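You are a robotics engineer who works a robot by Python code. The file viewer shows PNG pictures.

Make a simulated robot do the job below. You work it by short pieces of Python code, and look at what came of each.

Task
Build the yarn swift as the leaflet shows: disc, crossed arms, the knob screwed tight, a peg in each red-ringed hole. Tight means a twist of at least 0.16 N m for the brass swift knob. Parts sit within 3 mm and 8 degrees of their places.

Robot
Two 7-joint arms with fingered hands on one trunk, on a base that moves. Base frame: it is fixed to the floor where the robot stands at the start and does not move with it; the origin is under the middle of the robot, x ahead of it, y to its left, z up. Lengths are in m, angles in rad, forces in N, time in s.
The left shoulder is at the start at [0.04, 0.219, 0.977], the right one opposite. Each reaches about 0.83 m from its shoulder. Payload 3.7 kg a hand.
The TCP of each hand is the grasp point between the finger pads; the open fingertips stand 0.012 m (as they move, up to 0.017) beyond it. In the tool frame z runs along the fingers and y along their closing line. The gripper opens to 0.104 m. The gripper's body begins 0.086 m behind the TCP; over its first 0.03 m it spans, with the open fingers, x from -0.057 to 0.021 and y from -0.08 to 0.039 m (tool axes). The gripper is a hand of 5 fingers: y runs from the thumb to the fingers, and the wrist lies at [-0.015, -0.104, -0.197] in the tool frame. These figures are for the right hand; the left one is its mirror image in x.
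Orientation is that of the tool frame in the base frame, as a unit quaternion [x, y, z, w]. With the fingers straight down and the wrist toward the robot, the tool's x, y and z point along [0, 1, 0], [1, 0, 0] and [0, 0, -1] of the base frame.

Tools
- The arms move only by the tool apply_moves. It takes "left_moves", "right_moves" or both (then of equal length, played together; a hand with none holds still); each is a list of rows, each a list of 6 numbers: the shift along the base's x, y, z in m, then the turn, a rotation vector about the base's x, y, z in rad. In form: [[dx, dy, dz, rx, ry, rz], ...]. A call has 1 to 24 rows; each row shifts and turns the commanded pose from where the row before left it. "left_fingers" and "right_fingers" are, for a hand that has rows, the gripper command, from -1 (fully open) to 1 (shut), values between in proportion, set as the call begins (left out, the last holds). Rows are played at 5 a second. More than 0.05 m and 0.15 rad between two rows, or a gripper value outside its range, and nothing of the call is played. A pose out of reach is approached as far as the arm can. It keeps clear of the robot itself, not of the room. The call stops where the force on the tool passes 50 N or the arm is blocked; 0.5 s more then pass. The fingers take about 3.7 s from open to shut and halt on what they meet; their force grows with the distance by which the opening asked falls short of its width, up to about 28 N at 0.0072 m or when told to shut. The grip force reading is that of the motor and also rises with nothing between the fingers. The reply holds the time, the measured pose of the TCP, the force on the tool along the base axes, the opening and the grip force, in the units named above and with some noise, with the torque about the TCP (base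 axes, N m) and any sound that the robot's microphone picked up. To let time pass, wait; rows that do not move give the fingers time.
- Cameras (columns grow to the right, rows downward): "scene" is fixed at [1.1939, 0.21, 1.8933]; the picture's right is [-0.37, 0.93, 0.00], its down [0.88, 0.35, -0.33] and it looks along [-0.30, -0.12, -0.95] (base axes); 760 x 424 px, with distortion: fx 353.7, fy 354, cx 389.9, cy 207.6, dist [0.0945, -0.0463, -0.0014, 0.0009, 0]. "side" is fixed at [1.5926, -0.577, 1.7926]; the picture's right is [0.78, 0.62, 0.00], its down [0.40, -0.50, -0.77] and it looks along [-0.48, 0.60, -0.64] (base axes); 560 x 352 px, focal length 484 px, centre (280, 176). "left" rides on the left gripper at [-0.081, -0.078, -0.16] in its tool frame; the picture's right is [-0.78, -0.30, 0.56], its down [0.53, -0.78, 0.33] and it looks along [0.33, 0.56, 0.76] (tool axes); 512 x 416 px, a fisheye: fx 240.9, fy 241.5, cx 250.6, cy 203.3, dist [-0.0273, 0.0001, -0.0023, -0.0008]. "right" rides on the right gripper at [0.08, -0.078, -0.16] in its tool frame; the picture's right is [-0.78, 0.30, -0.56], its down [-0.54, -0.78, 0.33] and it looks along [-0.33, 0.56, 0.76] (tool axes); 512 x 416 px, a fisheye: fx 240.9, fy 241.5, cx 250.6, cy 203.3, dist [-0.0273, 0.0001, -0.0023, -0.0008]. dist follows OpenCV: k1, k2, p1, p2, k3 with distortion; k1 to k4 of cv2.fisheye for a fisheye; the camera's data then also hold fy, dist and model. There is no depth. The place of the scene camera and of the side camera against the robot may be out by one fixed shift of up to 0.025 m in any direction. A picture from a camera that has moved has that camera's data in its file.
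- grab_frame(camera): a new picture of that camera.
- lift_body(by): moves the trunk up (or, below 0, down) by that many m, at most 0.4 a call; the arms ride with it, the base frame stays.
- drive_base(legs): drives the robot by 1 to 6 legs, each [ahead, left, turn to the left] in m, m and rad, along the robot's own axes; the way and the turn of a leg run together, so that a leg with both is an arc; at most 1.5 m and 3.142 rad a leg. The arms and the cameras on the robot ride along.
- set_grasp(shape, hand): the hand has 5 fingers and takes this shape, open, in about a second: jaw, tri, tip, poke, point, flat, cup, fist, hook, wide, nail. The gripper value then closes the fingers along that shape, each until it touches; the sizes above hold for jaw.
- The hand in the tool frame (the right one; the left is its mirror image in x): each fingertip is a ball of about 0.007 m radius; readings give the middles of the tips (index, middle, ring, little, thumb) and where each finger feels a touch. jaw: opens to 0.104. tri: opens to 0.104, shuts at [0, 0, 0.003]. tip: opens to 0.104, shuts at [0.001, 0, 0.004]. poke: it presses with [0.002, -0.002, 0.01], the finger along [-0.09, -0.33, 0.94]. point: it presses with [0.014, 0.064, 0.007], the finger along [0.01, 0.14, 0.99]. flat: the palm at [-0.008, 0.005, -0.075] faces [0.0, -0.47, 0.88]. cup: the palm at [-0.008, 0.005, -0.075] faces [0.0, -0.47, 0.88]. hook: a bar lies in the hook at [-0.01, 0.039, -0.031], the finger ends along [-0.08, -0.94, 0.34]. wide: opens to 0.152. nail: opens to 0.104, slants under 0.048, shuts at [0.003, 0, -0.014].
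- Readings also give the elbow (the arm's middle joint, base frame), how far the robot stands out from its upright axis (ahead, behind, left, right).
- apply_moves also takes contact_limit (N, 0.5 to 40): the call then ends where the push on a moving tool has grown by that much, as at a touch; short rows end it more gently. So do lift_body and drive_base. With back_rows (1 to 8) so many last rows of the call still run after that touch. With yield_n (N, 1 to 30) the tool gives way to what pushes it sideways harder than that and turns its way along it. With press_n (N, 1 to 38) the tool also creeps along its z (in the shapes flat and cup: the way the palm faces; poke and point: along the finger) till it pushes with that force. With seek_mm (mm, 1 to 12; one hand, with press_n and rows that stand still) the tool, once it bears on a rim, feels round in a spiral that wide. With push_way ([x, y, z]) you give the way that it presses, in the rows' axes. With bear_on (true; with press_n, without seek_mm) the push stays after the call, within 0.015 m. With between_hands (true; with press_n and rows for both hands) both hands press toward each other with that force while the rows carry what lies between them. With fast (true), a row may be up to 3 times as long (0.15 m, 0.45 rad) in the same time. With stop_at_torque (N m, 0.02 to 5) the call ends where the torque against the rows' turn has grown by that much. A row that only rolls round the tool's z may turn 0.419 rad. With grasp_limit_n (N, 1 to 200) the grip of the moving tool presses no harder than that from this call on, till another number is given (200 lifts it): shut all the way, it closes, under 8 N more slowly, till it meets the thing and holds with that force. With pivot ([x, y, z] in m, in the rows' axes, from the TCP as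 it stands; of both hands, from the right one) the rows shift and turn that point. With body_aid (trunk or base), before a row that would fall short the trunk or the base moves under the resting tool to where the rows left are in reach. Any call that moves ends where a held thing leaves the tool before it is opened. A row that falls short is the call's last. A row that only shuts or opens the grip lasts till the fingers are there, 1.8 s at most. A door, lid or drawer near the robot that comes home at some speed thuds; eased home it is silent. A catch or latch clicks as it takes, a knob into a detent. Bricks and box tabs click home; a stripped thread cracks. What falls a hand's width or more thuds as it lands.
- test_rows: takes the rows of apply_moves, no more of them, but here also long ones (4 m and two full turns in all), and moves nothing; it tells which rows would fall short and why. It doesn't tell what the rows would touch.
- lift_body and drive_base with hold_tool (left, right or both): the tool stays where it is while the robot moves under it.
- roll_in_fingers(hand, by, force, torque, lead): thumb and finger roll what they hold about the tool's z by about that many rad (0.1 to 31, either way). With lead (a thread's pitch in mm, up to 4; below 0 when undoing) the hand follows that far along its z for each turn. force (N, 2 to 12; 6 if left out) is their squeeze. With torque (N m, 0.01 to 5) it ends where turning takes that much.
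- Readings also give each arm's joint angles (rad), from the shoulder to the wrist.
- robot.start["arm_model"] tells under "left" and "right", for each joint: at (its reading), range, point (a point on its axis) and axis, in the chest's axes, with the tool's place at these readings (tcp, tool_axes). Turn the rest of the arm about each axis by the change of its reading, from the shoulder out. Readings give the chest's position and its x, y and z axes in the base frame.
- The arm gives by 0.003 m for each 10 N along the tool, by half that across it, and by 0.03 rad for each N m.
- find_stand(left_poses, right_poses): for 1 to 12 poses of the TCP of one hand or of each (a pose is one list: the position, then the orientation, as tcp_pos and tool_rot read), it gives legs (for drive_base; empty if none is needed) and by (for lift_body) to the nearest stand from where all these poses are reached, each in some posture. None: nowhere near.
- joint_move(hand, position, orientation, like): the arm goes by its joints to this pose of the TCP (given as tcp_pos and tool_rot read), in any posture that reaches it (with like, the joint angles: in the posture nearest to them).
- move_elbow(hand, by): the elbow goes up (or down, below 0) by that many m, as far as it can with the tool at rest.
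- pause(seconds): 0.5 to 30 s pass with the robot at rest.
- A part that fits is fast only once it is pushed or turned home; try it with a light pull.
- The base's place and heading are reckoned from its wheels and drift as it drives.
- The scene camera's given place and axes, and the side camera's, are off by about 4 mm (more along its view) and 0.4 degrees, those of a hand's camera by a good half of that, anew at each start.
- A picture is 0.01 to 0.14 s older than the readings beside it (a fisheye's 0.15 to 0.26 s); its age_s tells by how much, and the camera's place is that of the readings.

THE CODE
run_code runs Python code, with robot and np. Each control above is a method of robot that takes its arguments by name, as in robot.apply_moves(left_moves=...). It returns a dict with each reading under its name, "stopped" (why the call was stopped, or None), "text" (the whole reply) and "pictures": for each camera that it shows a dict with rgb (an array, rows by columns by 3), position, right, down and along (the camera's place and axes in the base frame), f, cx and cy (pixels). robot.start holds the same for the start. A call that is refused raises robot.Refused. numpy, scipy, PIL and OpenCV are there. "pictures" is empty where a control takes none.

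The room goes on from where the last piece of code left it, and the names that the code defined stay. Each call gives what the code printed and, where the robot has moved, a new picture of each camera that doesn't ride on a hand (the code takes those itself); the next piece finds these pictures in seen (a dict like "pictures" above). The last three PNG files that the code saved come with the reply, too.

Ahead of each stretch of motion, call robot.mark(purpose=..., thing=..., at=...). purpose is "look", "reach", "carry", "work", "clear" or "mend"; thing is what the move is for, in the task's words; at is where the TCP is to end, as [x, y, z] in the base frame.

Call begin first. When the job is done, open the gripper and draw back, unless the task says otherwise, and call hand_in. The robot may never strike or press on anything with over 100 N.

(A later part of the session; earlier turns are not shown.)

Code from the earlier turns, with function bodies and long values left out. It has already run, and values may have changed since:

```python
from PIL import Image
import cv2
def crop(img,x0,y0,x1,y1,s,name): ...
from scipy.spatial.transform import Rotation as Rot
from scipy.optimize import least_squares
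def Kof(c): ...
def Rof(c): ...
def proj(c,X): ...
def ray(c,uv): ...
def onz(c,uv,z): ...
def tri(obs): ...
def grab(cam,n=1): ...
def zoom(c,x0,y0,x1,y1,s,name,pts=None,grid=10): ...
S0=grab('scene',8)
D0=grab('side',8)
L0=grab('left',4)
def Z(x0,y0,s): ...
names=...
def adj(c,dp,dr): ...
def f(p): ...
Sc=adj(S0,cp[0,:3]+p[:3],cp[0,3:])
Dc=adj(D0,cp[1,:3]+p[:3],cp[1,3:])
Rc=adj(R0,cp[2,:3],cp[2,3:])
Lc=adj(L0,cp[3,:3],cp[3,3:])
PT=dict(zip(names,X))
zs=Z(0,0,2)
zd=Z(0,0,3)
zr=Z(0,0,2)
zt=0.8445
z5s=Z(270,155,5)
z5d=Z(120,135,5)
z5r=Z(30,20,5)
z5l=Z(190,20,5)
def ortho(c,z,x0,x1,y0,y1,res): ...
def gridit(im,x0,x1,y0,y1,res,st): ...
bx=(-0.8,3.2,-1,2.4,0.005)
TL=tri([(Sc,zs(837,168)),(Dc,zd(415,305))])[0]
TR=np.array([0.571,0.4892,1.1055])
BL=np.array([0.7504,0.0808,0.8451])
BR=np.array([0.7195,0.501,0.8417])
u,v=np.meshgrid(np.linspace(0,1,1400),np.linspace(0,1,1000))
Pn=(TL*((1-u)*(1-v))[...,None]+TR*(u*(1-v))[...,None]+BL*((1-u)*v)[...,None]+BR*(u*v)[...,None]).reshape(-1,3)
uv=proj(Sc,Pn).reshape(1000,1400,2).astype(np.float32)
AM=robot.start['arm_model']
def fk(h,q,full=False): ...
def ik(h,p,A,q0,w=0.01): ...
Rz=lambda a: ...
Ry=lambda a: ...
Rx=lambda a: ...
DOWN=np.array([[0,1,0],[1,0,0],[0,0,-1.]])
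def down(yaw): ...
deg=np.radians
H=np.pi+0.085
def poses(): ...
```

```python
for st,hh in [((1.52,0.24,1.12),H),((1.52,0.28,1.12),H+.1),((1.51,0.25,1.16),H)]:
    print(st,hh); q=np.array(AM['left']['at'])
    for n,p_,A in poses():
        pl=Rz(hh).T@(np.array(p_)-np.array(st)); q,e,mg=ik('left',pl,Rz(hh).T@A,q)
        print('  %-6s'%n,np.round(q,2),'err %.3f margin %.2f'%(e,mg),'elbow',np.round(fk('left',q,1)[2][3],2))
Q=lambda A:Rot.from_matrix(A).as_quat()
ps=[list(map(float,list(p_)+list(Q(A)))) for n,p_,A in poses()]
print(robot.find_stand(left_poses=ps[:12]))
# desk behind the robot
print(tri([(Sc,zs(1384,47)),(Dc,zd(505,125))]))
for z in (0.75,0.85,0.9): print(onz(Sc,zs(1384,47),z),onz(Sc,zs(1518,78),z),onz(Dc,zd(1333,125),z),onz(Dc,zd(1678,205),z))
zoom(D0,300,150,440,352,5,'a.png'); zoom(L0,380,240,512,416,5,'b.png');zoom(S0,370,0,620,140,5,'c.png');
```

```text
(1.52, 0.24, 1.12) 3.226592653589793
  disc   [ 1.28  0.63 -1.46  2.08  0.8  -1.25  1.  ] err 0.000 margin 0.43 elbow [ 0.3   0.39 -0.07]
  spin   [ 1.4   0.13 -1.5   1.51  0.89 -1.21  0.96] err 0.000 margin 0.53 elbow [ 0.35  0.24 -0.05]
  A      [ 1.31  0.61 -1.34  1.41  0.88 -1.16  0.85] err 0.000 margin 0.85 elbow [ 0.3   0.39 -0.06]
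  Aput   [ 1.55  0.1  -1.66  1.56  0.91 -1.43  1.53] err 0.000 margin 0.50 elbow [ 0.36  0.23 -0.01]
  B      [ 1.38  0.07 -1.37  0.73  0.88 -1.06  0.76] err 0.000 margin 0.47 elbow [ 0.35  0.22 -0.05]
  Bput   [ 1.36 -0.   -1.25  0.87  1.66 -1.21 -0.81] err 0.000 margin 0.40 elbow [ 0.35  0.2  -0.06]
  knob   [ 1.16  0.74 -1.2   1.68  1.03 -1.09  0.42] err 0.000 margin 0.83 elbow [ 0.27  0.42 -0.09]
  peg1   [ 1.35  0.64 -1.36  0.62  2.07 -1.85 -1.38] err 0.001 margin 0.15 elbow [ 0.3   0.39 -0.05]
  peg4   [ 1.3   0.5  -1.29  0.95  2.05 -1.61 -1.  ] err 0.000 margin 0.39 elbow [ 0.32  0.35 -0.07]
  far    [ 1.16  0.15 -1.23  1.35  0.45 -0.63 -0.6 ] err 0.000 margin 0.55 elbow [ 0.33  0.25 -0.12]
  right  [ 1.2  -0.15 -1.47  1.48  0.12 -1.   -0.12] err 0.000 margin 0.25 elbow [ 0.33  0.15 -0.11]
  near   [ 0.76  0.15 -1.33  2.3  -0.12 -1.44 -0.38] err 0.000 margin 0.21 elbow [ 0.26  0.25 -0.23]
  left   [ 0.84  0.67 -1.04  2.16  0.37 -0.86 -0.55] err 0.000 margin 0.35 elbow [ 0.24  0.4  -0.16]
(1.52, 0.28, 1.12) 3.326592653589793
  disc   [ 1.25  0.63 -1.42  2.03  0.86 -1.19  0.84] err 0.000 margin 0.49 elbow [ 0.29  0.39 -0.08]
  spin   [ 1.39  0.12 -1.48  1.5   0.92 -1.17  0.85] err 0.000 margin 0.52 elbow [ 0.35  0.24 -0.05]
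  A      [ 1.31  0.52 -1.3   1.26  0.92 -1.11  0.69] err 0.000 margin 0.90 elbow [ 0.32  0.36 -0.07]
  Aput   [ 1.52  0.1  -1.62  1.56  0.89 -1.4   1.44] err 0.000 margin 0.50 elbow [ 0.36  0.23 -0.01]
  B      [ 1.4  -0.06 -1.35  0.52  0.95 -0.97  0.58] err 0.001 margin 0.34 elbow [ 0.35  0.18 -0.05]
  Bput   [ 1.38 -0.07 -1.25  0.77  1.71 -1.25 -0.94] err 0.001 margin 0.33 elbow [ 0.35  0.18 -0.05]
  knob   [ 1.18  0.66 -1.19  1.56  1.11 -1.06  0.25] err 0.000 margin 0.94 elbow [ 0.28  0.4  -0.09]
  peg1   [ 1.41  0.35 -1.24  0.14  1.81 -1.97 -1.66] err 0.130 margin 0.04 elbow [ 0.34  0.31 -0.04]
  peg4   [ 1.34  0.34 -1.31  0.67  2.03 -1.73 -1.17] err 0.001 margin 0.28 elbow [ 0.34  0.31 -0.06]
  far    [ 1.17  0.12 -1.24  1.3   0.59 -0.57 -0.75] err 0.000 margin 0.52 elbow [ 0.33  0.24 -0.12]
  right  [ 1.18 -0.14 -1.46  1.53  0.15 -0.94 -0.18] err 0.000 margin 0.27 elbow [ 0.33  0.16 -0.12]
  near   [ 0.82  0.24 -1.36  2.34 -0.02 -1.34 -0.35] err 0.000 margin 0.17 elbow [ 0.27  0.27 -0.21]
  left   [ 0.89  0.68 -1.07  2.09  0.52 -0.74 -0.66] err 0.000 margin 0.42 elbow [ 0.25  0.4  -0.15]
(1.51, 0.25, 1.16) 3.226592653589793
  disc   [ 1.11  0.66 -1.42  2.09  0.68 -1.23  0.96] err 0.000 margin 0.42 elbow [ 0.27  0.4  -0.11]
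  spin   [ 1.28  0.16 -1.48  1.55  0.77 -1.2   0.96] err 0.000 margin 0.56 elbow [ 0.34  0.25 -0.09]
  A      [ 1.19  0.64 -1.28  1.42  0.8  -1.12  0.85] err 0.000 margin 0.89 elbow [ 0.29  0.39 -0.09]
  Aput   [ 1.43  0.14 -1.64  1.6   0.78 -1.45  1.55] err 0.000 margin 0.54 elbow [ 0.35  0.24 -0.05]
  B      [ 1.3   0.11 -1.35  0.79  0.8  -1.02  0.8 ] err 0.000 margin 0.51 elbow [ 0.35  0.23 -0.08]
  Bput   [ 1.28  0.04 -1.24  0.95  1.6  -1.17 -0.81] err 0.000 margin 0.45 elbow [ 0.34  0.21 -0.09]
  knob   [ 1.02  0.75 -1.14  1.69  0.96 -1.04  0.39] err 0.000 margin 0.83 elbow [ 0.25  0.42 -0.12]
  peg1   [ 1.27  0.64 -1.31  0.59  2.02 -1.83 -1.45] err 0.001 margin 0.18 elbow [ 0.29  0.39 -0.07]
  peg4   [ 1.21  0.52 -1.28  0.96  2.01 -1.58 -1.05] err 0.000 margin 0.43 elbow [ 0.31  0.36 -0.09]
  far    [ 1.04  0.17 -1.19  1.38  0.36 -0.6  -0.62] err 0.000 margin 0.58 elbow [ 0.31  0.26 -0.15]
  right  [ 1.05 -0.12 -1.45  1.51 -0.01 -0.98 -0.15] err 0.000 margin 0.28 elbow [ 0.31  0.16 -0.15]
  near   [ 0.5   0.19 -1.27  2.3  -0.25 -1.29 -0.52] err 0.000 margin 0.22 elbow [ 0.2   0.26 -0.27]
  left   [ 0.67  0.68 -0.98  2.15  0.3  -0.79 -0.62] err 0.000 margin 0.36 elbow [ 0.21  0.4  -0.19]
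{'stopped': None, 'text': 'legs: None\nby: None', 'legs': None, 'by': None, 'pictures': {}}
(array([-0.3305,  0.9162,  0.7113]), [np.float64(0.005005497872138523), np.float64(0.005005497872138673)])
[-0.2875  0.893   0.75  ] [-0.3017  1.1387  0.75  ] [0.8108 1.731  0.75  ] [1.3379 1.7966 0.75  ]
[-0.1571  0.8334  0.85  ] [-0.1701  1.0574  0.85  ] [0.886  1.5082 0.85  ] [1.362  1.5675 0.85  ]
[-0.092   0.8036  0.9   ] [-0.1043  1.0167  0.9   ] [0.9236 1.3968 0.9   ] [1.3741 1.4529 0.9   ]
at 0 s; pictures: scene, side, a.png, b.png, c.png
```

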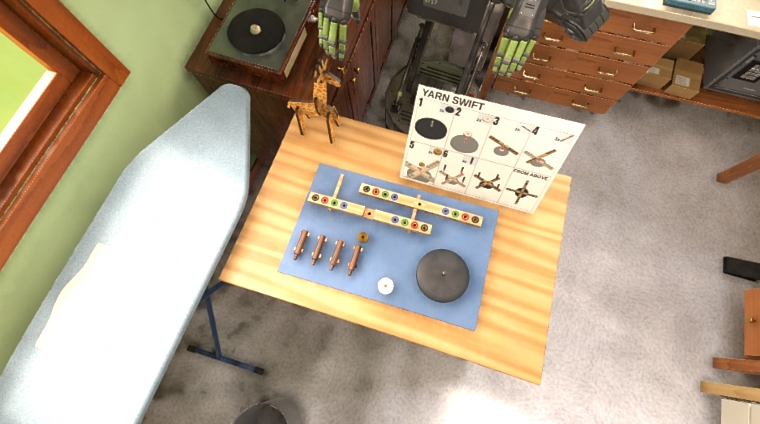

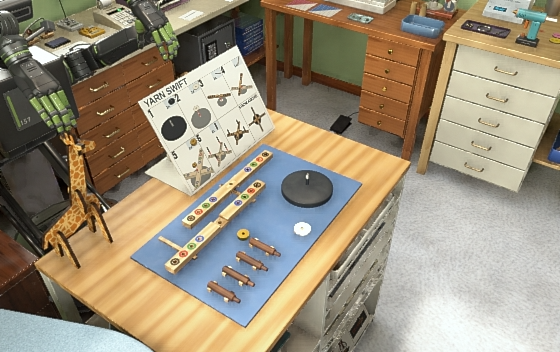

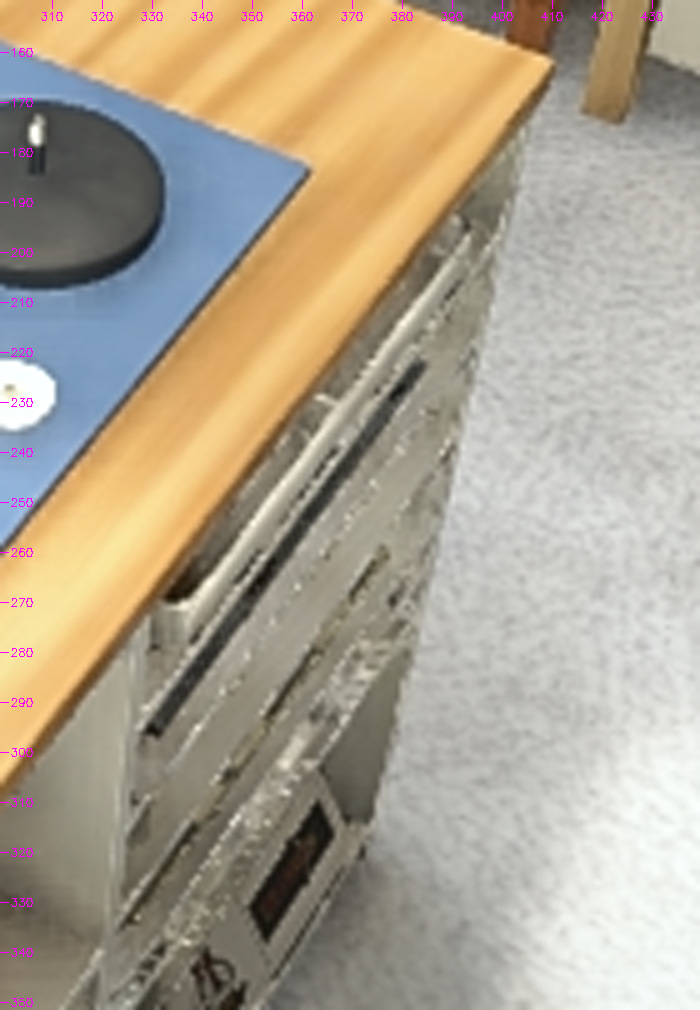

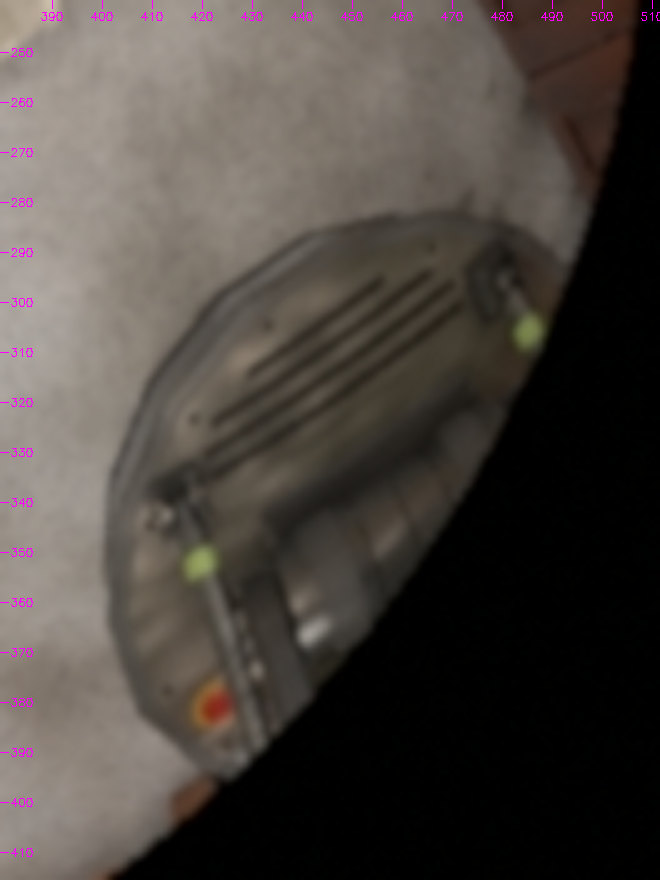

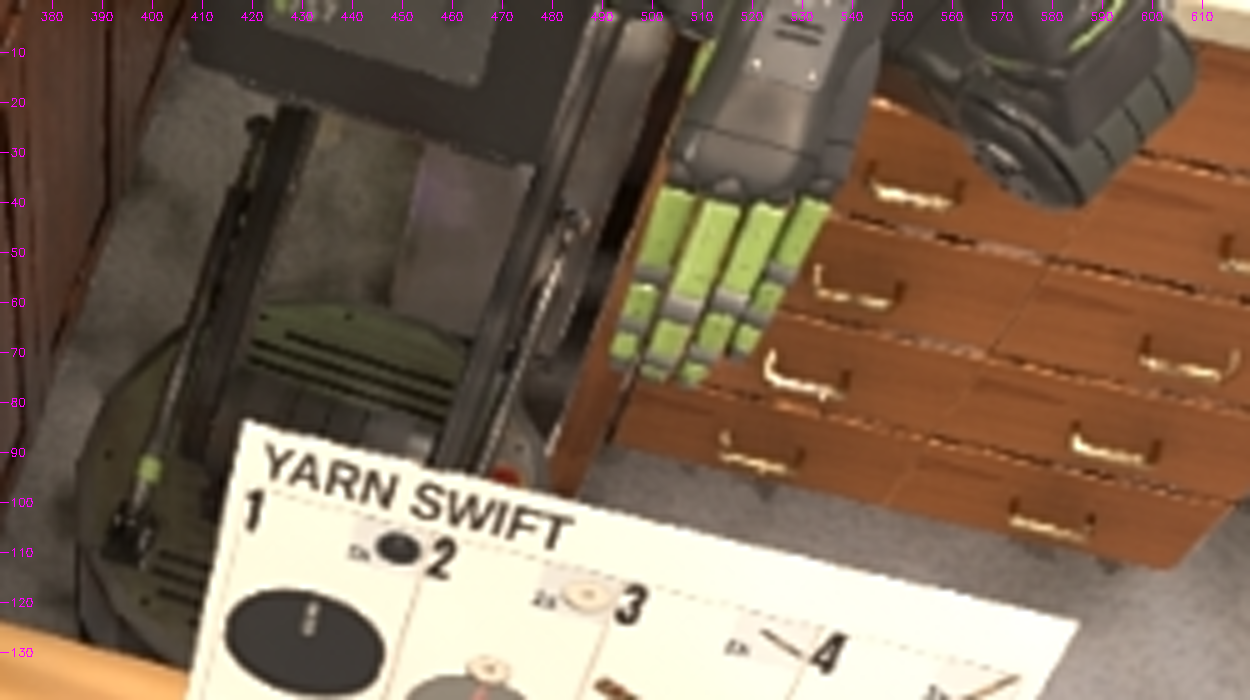

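```python
LOG=[]
ST=dict(robot.start)
def upd(r,show=True,h='left'):
    global ST
    ST.update({k:v for k,v in r.items() if k!='pictures'}); LOG.append({k:v for k,v in r.items() if k!='pictures'})
    if show:
        std=set(robot.start.keys())
        print('t',r.get('t'),'stop',r['stopped'],'pos',r[h+'_tcp_pos'],'F',r[h+'_wrist_force'],'T',r[h+'_wrist_torque'],'w',r[h+'_grip_width'],'g',r[h+'_grip_force'],{k:v for k,v in r.items() if k not in std})
    return r
rows=[[-0.04,-0.01,0.003,0,0,0],[-0.03,-0.035,0.002,0,0,0],[-0.015,-0.045,0,0,0,0],[-0.005,-0.04,0,0,0,0]]
print(robot.test_rows(right_moves=rows)['text'])
robot.mark(purpose='clear',thing='giraffe and leaflet, before driving round the table',at=[0.477,-0.268,1.305])
r=upd(robot.apply_moves(right_moves=rows),h='right'); print(r['pictures'].keys())
r=upd(robot.lift_body(by=0.15)); print(r['text'])
```

```text
every row is in reach
right fingertips at the last pose, as now bent (base frame): [[0.533, -0.264, 1.152], [0.534, -0.281, 1.151], [0.534, -0.298, 1.155], [0.532, -0.313, 1.174], [0.416, -0.27, 1.153]]
t 1.9 stop None pos [0.4753, -0.2694, 1.1555] F [0.2, -1.1, -0.1] T [0.0, 0.0, -0.01] w 0.1038 g 0.2 {"right joints allow a turn about the tool's z of": [1.396, -0.349]}
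dict_keys([])
t 4.3 stop None pos [0.4617, 0.2403, 1.2905] F [0.1, -0.2, -0.1] T [0.0, 0.0, 0.01] w 0.1036 g 0.1 {}
t: 4.3
left_tcp_pos: [0.4617, 0.2403, 1.2905]
left_tool_rot: [0.708, 0.707, -0.001, -0.001]
left_wrist_force: [0.1, -0.2, -0.1]
left_wrist_torque: [0.0, 0.0, 0.01]
left_grip_width: 0.1036
left_grip_force: 0.1
left_shape: jaw
left_fingertips: [[-0.0058, 0.0578, 0.0025], [0.0114, 0.0584, 0.0048], [0.0282, 0.0595, 0.0], [0.0432, 0.0564, -0.0202], [0.0005, -0.0595, 0.0015]]
left_joint angles: [2.091, 0.698, -1.031, 1.45, 1.408, -2.011, 0.689]
left_elbow: [0.2566, 0.4097, 1.264]
right_tcp_pos: [0.4773, -0.2698, 1.3058]
right_tool_rot: [0.707, 0.707, -0.001, -0.001]
right_wrist_force: [0.1, -0.6, -0.3]
right_wrist_torque: [0.03, 0.02, 0.01]
right_grip_width: 0.1038
right_grip_force: 0.0
right_shape: jaw
right_fingertips: [[0.006, 0.0581, 0.0034], [-0.011, 0.0581, 0.0043], [-0.0273, 0.0592, -0.0006], [-0.0429, 0.0567, -0.0184], [0.0, -0.0587, 0.0026]]
right_joint angles: [2.293, 0.752, -1.353, 1.328, -1.58, 1.847, -2.562]
right_elbow: [0.2191, -0.4209, 1.2926]
trunk travel left (down, up): [-0.363, 0.108]
robot x, y, heading: [0.0012, 0.0001, -0.002]
stands out: [0.553, 0.366, 0.488, 0.493]
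chest position: [0.0025, 0.0001, 1.1259]
chest axes: [[1.0, 0.0, -0.002], [0.0, 1.0, 0.0001], [0.002, -0.0001, 1.0]]
at 4 s; pictures: scene, side
```

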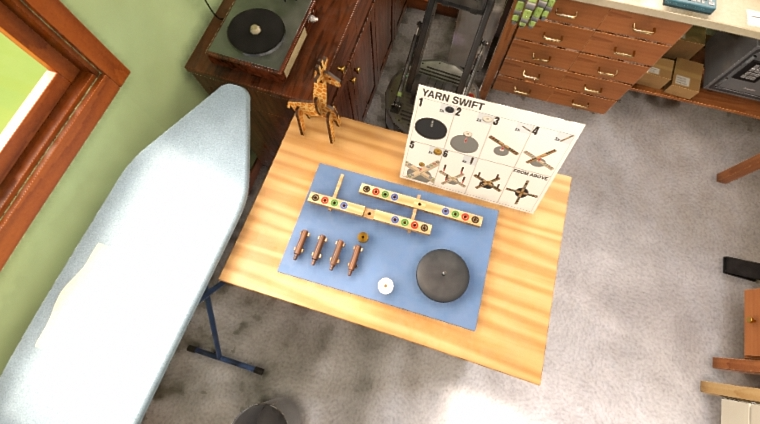

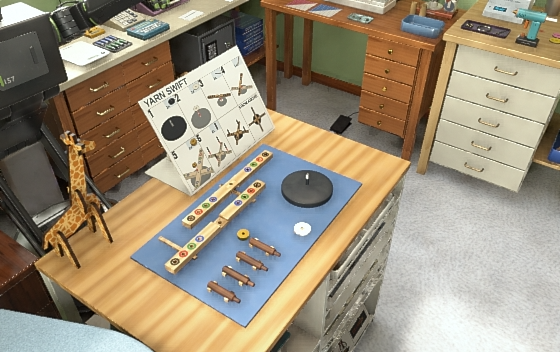

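```python
L1=grab('left',4); R1=grab('right',4)
robot.mark(purpose='reach',thing='disc, from the open side of the table',at=[1.08,-0.03,1.29])
r=upd(robot.drive_base(legs=[[0.21,0.07,0.07],[0,0.48,0],[0,0.66,-1.571]])); print(r['robot x, y, heading'])
L2=grab('left',4); R2=grab('right',4)
zoom(L2,0,0,512,416,2,'a.png',grid=20); zoom(R2,0,0,512,416,2,'b.png',grid=20);
```

```text
t 12.4 stop None pos [0.8206, 0.5666, 1.2912] F [0.0, 0.6, 0.5] T [-0.04, 0.03, 0.02] w 0.1036 g 0.0 {'cut short': 'leg 3'}
[0.5452, 1.008, -1.498]
at 12 s; pictures: scene, side, a.png, b.png
```

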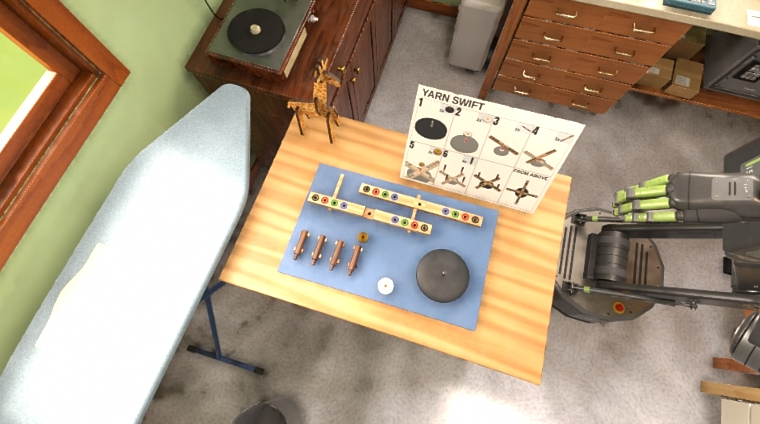

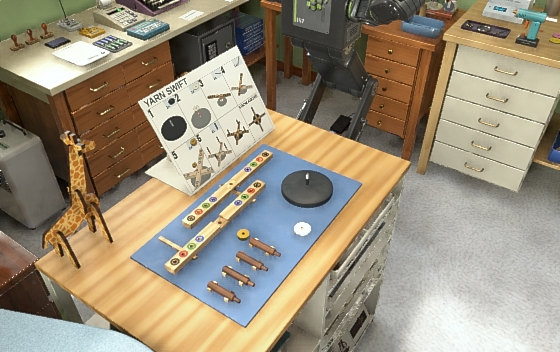

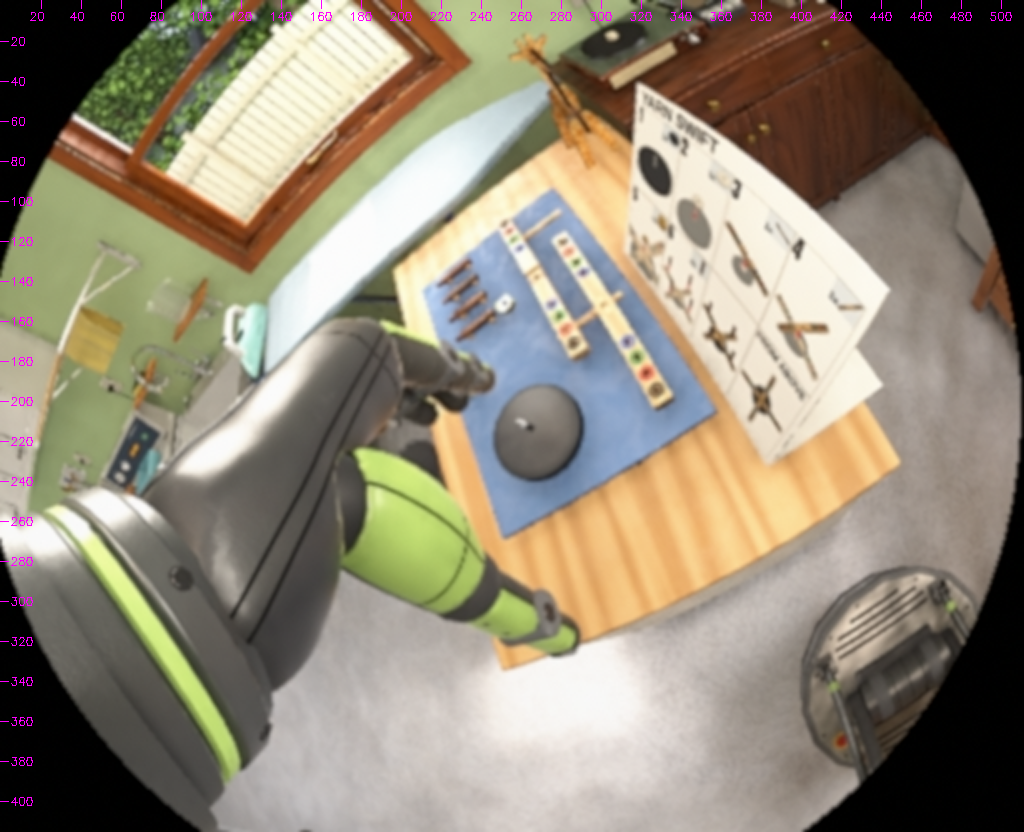

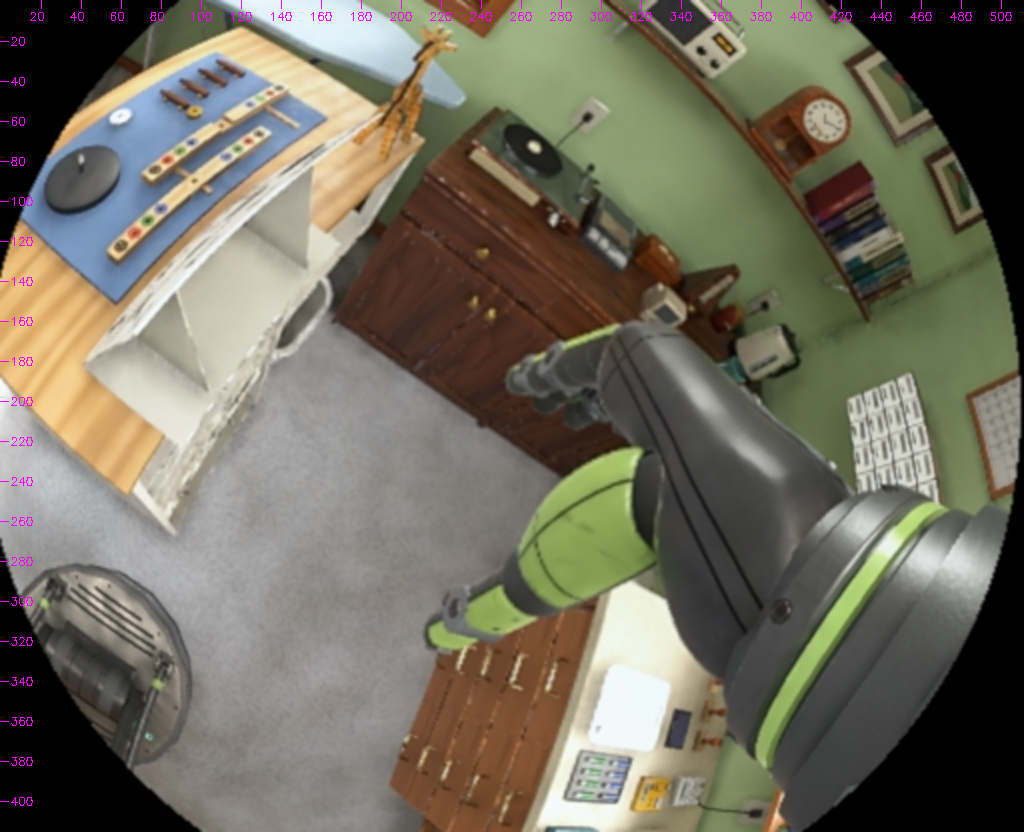

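```python
print(r['text'][:200],'...',r['text'][-400:])
pts=proj(L2,list(PT.values()))
zoom(L2,170,80,390,300,5,'a.png',pts=pts)
zoom(S0,200,380,340,424,8,'b.png')
bx=(0.5,2.8,-0.8,2.0,0.003)
Image.fromarray(gridit(ortho(L2,0,*bx),*bx,.25)).save('c.png')
```

```text
t: 12.4
left_tcp_pos: [0.8206, 0.5666, 1.2912]
left_tool_rot: [0.999, 0.036, -0.001, -0.001]
left_wrist_force: [0.0, 0.6, 0.5]
left_wrist_torque: [-0.04, 0.03, 0.02]
left_grip_width: 0.1036
left_grip_ ... , 0.0026]]
right_joint angles: [2.295, 0.752, -1.353, 1.326, -1.58, 1.848, -2.562]
right_elbow: [0.1423, 0.7573, 1.2925]
trunk travel left (down, up): [-0.364, 0.108]
robot x, y, heading: [0.5452, 1.008, -1.498]
stands out: [0.552, 0.366, 0.491, 0.49]
chest position: [0.546, 1.0087, 1.1261]
chest axes: [[0.0728, -0.9973, -0.0016], [0.9973, 0.0728, -0.0022], [0.0023, -0.0015, 1.0]]
cut short: leg 3
at 12 s; pictures: a.png, b.png, c.png
```

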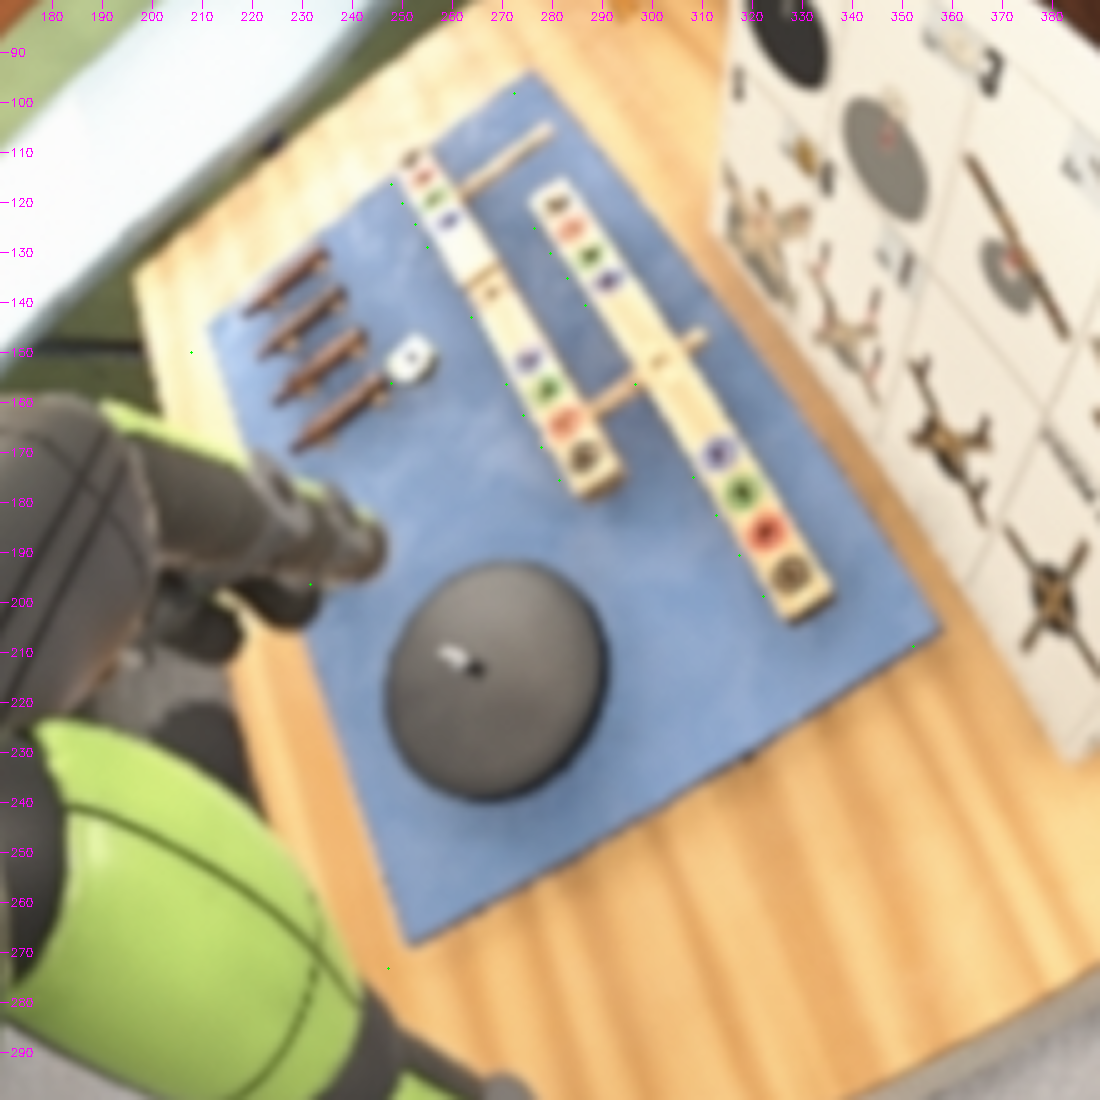

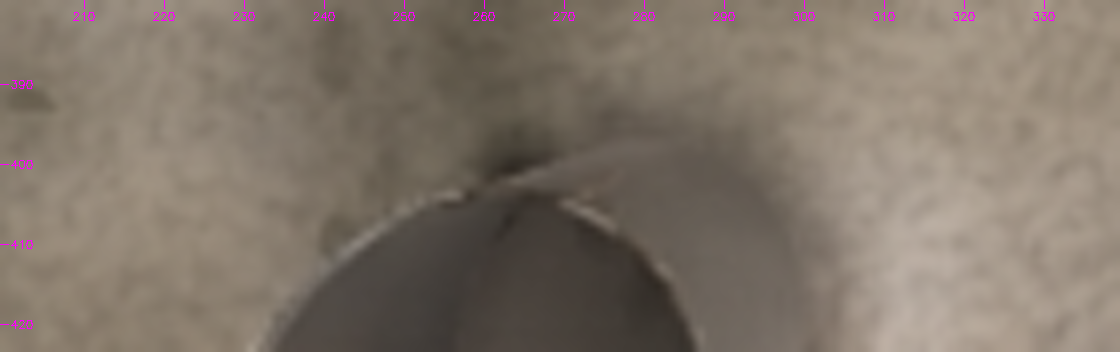

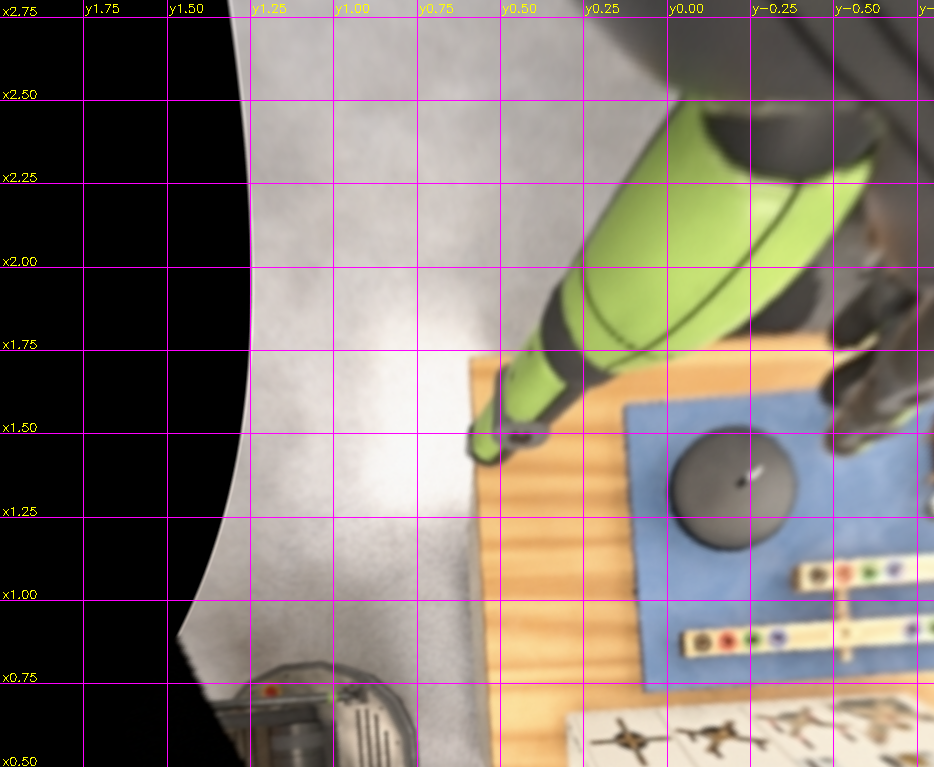

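```python
z_=Z(170,80,5)
ob={'m0':(533,70),'m1':(943,631),'m2':(411,946),'m3':(207,326),'Bk+':(791,574),'Bk-':(556,205),'Ak+':(583,457),'Ak-':(412,159),'Bc':(658,361)}
def fitdrift(c,ob):
    A=np.array([onz(c,uv,PT[k][2])[:2] for k,uv in ob.items()]); B=np.array([PT[k][:2] for k in ob])
    s=least_squares(lambda p:((A@Rz(p[2])[:2,:2].T+p[:2])-B).ravel(),np.zeros(3)); print('res',np.abs(s.fun).max()); return s.x
dr=fitdrift(L2,{k:z_(*v) for k,v in ob.items()})
o=np.array(ST['robot x, y, heading']); true=np.r_[Rz(dr[2])[:2,:2]@o[:2]+dr[:2],o[2]+dr[2]]; print(dr,true)
def sim(p,legs):
    p=np.array(p,float); out=[]
    for a,l,t in legs:
        for i in range(100):
            h=p[2]+t/200; p+=np.array([a*np.cos(h)-l*np.sin(h),a*np.sin(h)+l*np.cos(h),t])/100
        out.append(p.copy())
    return np.array(out)
print(sim(true,[[0,0.63,0],[0,0.60,-1.56]]))
```

```text
res 0.006738682484993486
[ 0.0222 -0.0022  0.0111] [ 0.5562  1.0118 -1.4869]
[[ 1.184   1.0646 -1.4869]
 [ 1.5991  0.7177 -3.0469]]
at 12 s; pictures: none, as the robot has not moved
```

```python
legs=[[0.03,0.63,0],[0,0.605,-1.57],[0.115,0.43,0]]
print(sim(true,legs))
robot.mark(purpose='reach',thing='disc, from the open side of the table',at=[1.08,-0.03,1.29])
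r=upd(robot.drive_base(legs=legs)); print(r['robot x, y, heading'])
L3=grab('left',6); R3=grab('right',6); S3=grab('scene',4); D3=grab('side',4)
print(S3['position'],D3['position'])
zoom(L3,0,0,512,416,2,'a.png',grid=20); zoom(R3,0,0,512,416,2,'b.png',grid=20);
```

```text
[[ 1.1865  1.0347 -1.4869]
 [ 1.6028  0.6833 -3.0569]
 [ 1.5246  0.2452 -3.0569]]
t 23.0 stop None pos [1.0282, -0.031, 1.2924] F [0.3, 0.1, -1.0] T [0.01, -0.03, 0.0] w 0.1036 g 0.1 {'cut short': 'leg 2'}
[1.4846, 0.2201, -3.126]
[1.1938 0.2098 1.8933] [ 1.5925 -0.5771  1.7926]
at 23 s; pictures: scene, side, a.png, b.png
```

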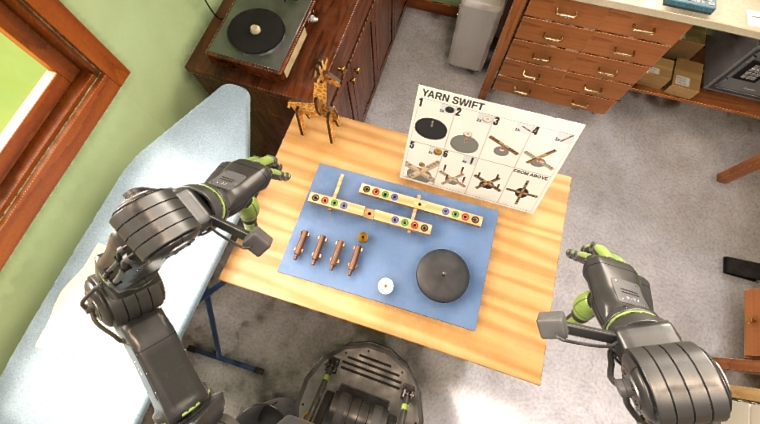

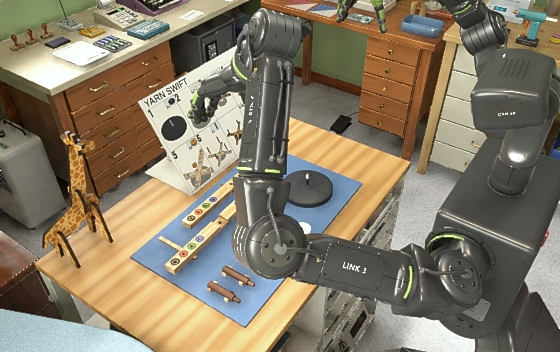

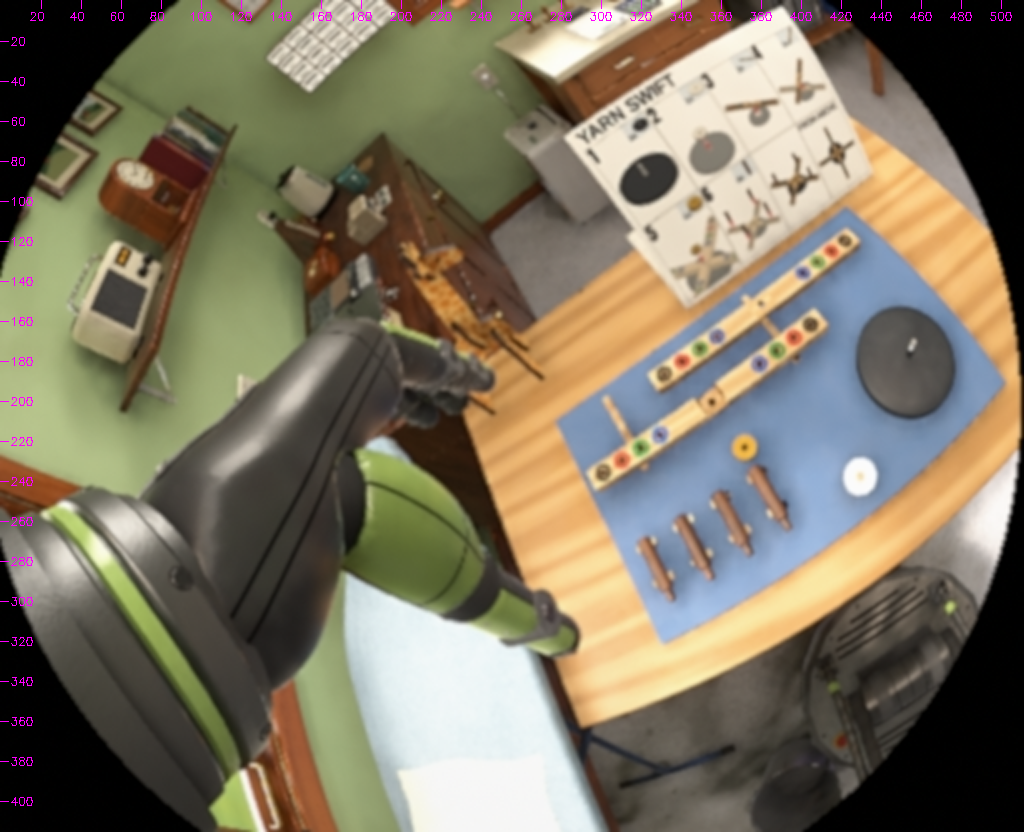

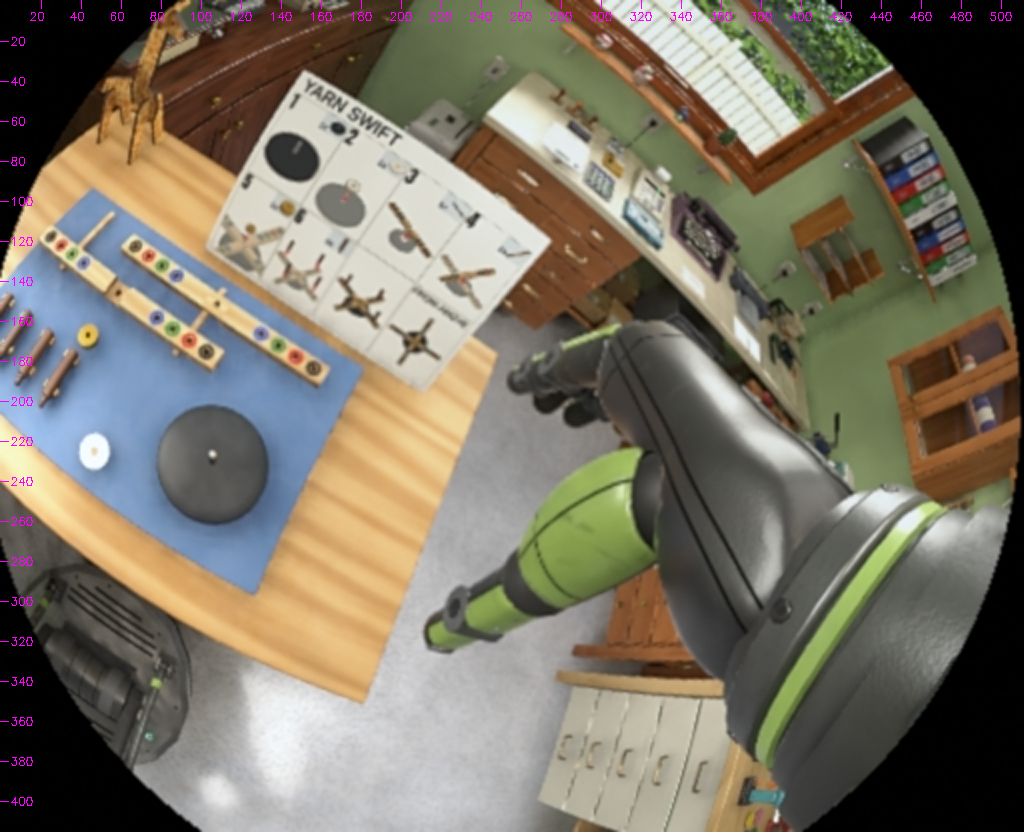

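```python
from scipy.ndimage import map_coordinates, gaussian_filter
from scipy.optimize import minimize
def grab(cam,n=4):
    ims=[];ps=[];Rs=[]
    for i in range(n):
        c=robot.grab_frame(camera=cam)['pictures'][cam]; ims.append(c['rgb'].astype(float)); ps.append(c['position']); Rs.append(Rof(c))
    c=dict(c); c['f32']=np.mean(ims,0).astype(np.float32); c['rgb']=np.clip(c['f32']+.5,0,255).astype(np.uint8)
    c['position']=np.mean(ps,0); R=Rot.from_matrix(np.array(Rs)).mean().as_matrix(); c['right'],c['down'],c['along']=R; c['psd']=np.std(ps,0); c['cam']=cam
    c['st']=dict(ST); c['nz']=np.std(ims,0).mean()
    return c
L3=grab('left',6); R3=grab('right',6); print(L3['psd'],L3['nz'],L3['position'])
def samp(c,X):
    uv=proj(c,X); im=c.get('f32'); 
    if im is None: im=c['rgb'].astype(np.float32)
    return np.stack([map_coordinates(im[...,k],[uv[:,1],uv[:,0]],order=1,mode='nearest') for k in range(3)],1)
def symfit(c,X,r0,r1,search=0.003,angs=None):
    rs=np.linspace(r0,r1,9); a=np.linspace(0,2*np.pi,48,endpoint=False) if angs is None else np.array(angs)
    off=np.stack([np.outer(rs,np.cos(a)),np.outer(rs,np.sin(a)),np.zeros((len(rs),len(a)))],-1).reshape(-1,3)
    def cost(d):
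        v=samp(c,X+np.r_[d*1e-3,0]+off).reshape(len(rs),len(a),3); return v.var(1).sum()/len(rs)/(v.reshape(-1,3).var(0).sum()+1e-6)
    g=np.arange(-search*1e3,search*1e3+.1,1.0); best=min(((cost(np.array([i,j])),i,j) for i in g for j in g))
    s=minimize(cost,np.array(best[1:]),method='Nelder-Mead',options=dict(xatol=.02,fatol=1e-5,initial_simplex=np.array(best[1:])+np.array([[0,0],[.5,0],[0,.5]])))
    Xn=X+np.r_[s.x*1e-3,0]; return proj(c,Xn)[0],s.fun,Xn
z2=Z(0,0,2)
ob={'m0':(556,422),'m1':(844,207),'m2':(1005,382),'m3':(665,642),'Bk+':(845,241),'Bk-':(663,374),'Ak+':(810,325),'Ak-':(602,472),'Bc':(761,302),'knob':(744,447),'disc':(860,476)}
dr=fitdrift(L3,{k:z2(*v) for k,v in ob.items()}); print(dr)
ob2={'m0':(92,188),'m1':(363,367),'m2':(255,595),'Bk+':(313,369),'Bk-':(135,247),'Ak+':(206,352),'Ak-':(50,237),'Bc':(217,303),'knob':(88,335),'disc':(94,451)}
dr2=fitdrift(R3,{k:z2(*v) for k,v in ob2.items()}); print(dr2)
toO=lambda X,dr:Rz(-dr[2])@(np.array(X)-np.r_[dr[:2],0])
rings=[n for n in names if n[0] in 'AB' and n[1]!='c']
VIEWS={}
for nm,c,d in [('L3',L3,dr),('R3',R3,dr2),('R0',Rc,np.zeros(3)),('L0',Lc,np.zeros(3)),('S',Sc,np.zeros(3)),('D',Dc,np.zeros(3))]:
    o={}
    for k in rings:
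        if nm=='L0' and k[0]=='B': continue
        uv,cs,Xn=symfit(c,toO(PT[k],d),0.007,0.0135,0.005); o[k]=uv
        print(nm,k,np.round(uv,1),round(cs,2),np.round((Xn-toO(PT[k],d))[:2]*1e3,1),end=' | ')
    print(); VIEWS[nm]=o
zoom(L3,270,90,512,330,5,'a.png',pts=list(VIEWS['L3'].values())); zoom(R3,0,80,200,310,5,'b.png',pts=list(VIEWS['R3'].values()));
```

```text
[0. 0. 0.] 4.1005548294610135 [1.1047 0.0502 1.4508]
res 0.003513097685652722
[ 0.048  -0.0555  0.0332]
res 0.0034308268533652653
[ 0.0445 -0.059   0.0342]
L3 Ak- [301.1 235.9] 0.08 [ 1.3 -0.4] | L3 Ar- [310.4 229.7] 0.09 [ 0.7 -0.1] | L3 Ag- [319.9 223.4] 0.11 [ 1.1 -0.3] | L3 Ab- [329.6 217. ] 0.16 [ 0.7 -0.1] | L3 Ab+ [379.4 181.5] 0.09 [1.5 0.4] | L3 Ag+ [388.2 175. ] 0.09 [1.5 0.3] | L3 Ar+ [396.7 168.5] 0.07 [1.8 0.4] | L3 Ak+ [404.9 161.9] 0.05 [2.  0.9] | L3 Bk- [331.7 186.7] 0.18 [ 1.2 -0. ] | L3 Br- [340.7 180.3] 0.1 [0.4 0.6] | L3 Bg- [349.7 174. ] 0.12 [0.7 1.3] | L3 Bb- [358.1 167.8] 0.12 [0.5 0.5] | L3 Bb+ [401. 136.] 0.12 [0.6 1.2] | L3 Bg+ [408.4 130.5] 0.19 [1.1 1.6] | L3 Br+ [415.4 125.1] 0.12 [0.8 1.7] | L3 Bk+ [422. 120.] 0.11 [0.9 1.4] | 
R3 Ak- [ 25.  117.9] 0.04 [-0.9  3.3] | R3 Ar- [ 30.2 122.1] 0.05 [-0.9  3.7] | R3 Ag- [ 35.6 126.5] 0.06 [-0.6  3.3] | R3 Ab- [ 41.3 131.1] 0.06 [-1.   2.2] | R3 Ab+ [ 77.9 158.4] 0.09 [-0.1  0.9] | R3 Ag+ [ 85.7 164.1] 0.09 [0.2 0.5] | R3 Ar+ [ 94.  169.8] 0.09 [0.6 0.6] | R3 Ak+ [102.7 175.6] 0.05 [0.5 0.7] | R3 Bk- [ 67.3 122.8] 0.09 [0.5 2.5] | R3 Br- [ 73.7 127.6] 0.08 [0.4 2. ] | R3 Bg- [ 80.6 132.4] 0.08 [0.1 1.6] | R3 Bb- [ 87.8 137.5] 0.1 [0.3 1.4] | R3 Bb+ [130.1 166.4] 0.12 [ 0.7 -0.1] | R3 Bg+ [138.7 172.2] 0.12 [ 0.9 -0.2] | R3 Br+ [147.5 178.1] 0.1 [ 1.  -0.1] | R3 Bk+ [156.2 183.7] 0.07 [ 1.  -0.8] | 
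R0 Ak- [227.8 143.6] 0.13 [ 0.1 -0.5] | R0 Ar- [217.9 137.4] 0.17 [-0.6 -0.2] | R0 Ag- [208.  131.1] 0.15 [-0.4 -0.4] | R0 Ab- [198.  124.8] 0.17 [ 0.3 -0.6] | R0 Ab+ [145.2  93.4] 0.12 [ 0.3 -0.4] | R0 Ag+ [135.8  88.1] 0.1 [ 0.4 -0.5] | R0 Ar+ [126.7  83. ] 0.12 [ 0.2 -0.6] | R0 Ak+ [117.8  78.1] 0.08 [ 0.1 -0.4] | R0 Bk- [168.  135.8] 0.08 [ 0.2 -0.5] | R0 Br- [157.2 129.3] 0.1 [ 0.2 -0.4] | R0 Bg- [146.7 123. ] 0.08 [ 0.3 -0.4] | R0 Bb- [136.3 116.8] 0.1 [ 0.5 -0.2] | R0 Bb+ [86.7 88. ] 0.1 [ 0.4 -0.4] | R0 Bg+ [78.5 83.2] 0.11 [0.3 0.2] | R0 Br+ [70.9 78.9] 0.1 [-0.3 -0.2] | R0 Bk+ [63.7 74.8] 0.09 [-0.3 -0.7] | 
L0 Ak- [358.2  50.2] 0.27 [-1.4  0.2] | L0 Ar- [351.2  55.1] 0.3 [-2.1  0.6] | L0 Ag- [344.   60.2] 0.31 [-1.7  0.5] | L0 Ab- [336.5  65.5] 0.36 [-0.8 -0.4] | L0 Ab+ [293.9  98.5] 0.28 [-0.9  0.2] | L0 Ag+ [285.5 105.1] 0.33 [-0.3  0.1] | L0 Ar+ [277.3 112.1] 0.28 [-1.3 -0.2] | L0 Ak+ [268.8 118.9] 0.21 [-0.4  0.2] | 
S Ak- [315.  197.2] 0.08 [0.4 0.2] | S Ar- [324.4 199.8] 0.06 [0.1 0.2] | S Ag- [333.9 202.4] 0.07 [0.3 0.4] | S Ab- [343.4 205. ] 0.1 [-0.2 -0.2] | S Ab+ [394.6 219.3] 0.09 [0.3 0.3] | S Ag+ [404.3 222.1] 0.08 [0.4 0.3] | S Ar+ [414.1 224.8] 0.08 [0.6 0.4] | S Ak+ [423.9 227.5] 0.05 [0.6 0.6] | S Bk- [366.1 188.6] 0.05 [0.7 0.6] | S Br- [375.4 191.3] 0.07 [0.2 0.5] | S Bg- [384.7 194. ] 0.1 [0.5 0.4] | S Bb- [394.1 196.6] 0.08 [0.7 0.3] | S Bb+ [445.1 210.9] 0.08 [0.5 0.4] | S Bg+ [454.9 213.7] 0.09 [0.5 0.5] | S Br+ [464.8 216.5] 0.08 [0.4 0.7] | S Bk+ [474.8 219.2] 0.04 [0.3 0.5] | 
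D Ak- [174.5 261.2] 0.06 [0.6 0.3] | D Ar- [183.  253.3] 0.06 [0.3 0.3] | D Ag- [191.1 245.7] 0.13 [ 0.6 -0.1] | D Ab- [199.2 238.3] 0.1 [0.1 0. ] | D Ab+ [237.8 202.3] 0.15 [0.2 0.3] | D Ag+ [244.4 196.1] 0.17 [0.1 0.6] | D Ar+ [250.7 190.3] 0.11 [ 0.4 -0. ] | D Ak+ [256.9 184.5] 0.13 [0.7 0.1] | D Bk- [190.6 217.8] 0.1 [ 1.1 -0.1] | D Br- [198.2 211.3] 0.16 [0.4 0.3] | D Bg- [205.6 205.1] 0.09 [0.9 0.2] | D Bb- [212.6 199. ] 0.11 [ 0.7 -0.1] | D Bb+ [247.3 169.1] 0.27 [ 0.5 -0.2] | D Bg+ [253.3 163.9] 0.16 [ 0.6 -0. ] | D Br+ [259.2 158.9] 0.22 [ 0.5 -0.2] | D Bk+ [264.9 154.1] 0.13 [ 0.8 -1. ] |
at 23 s; pictures: a.png, b.png
```

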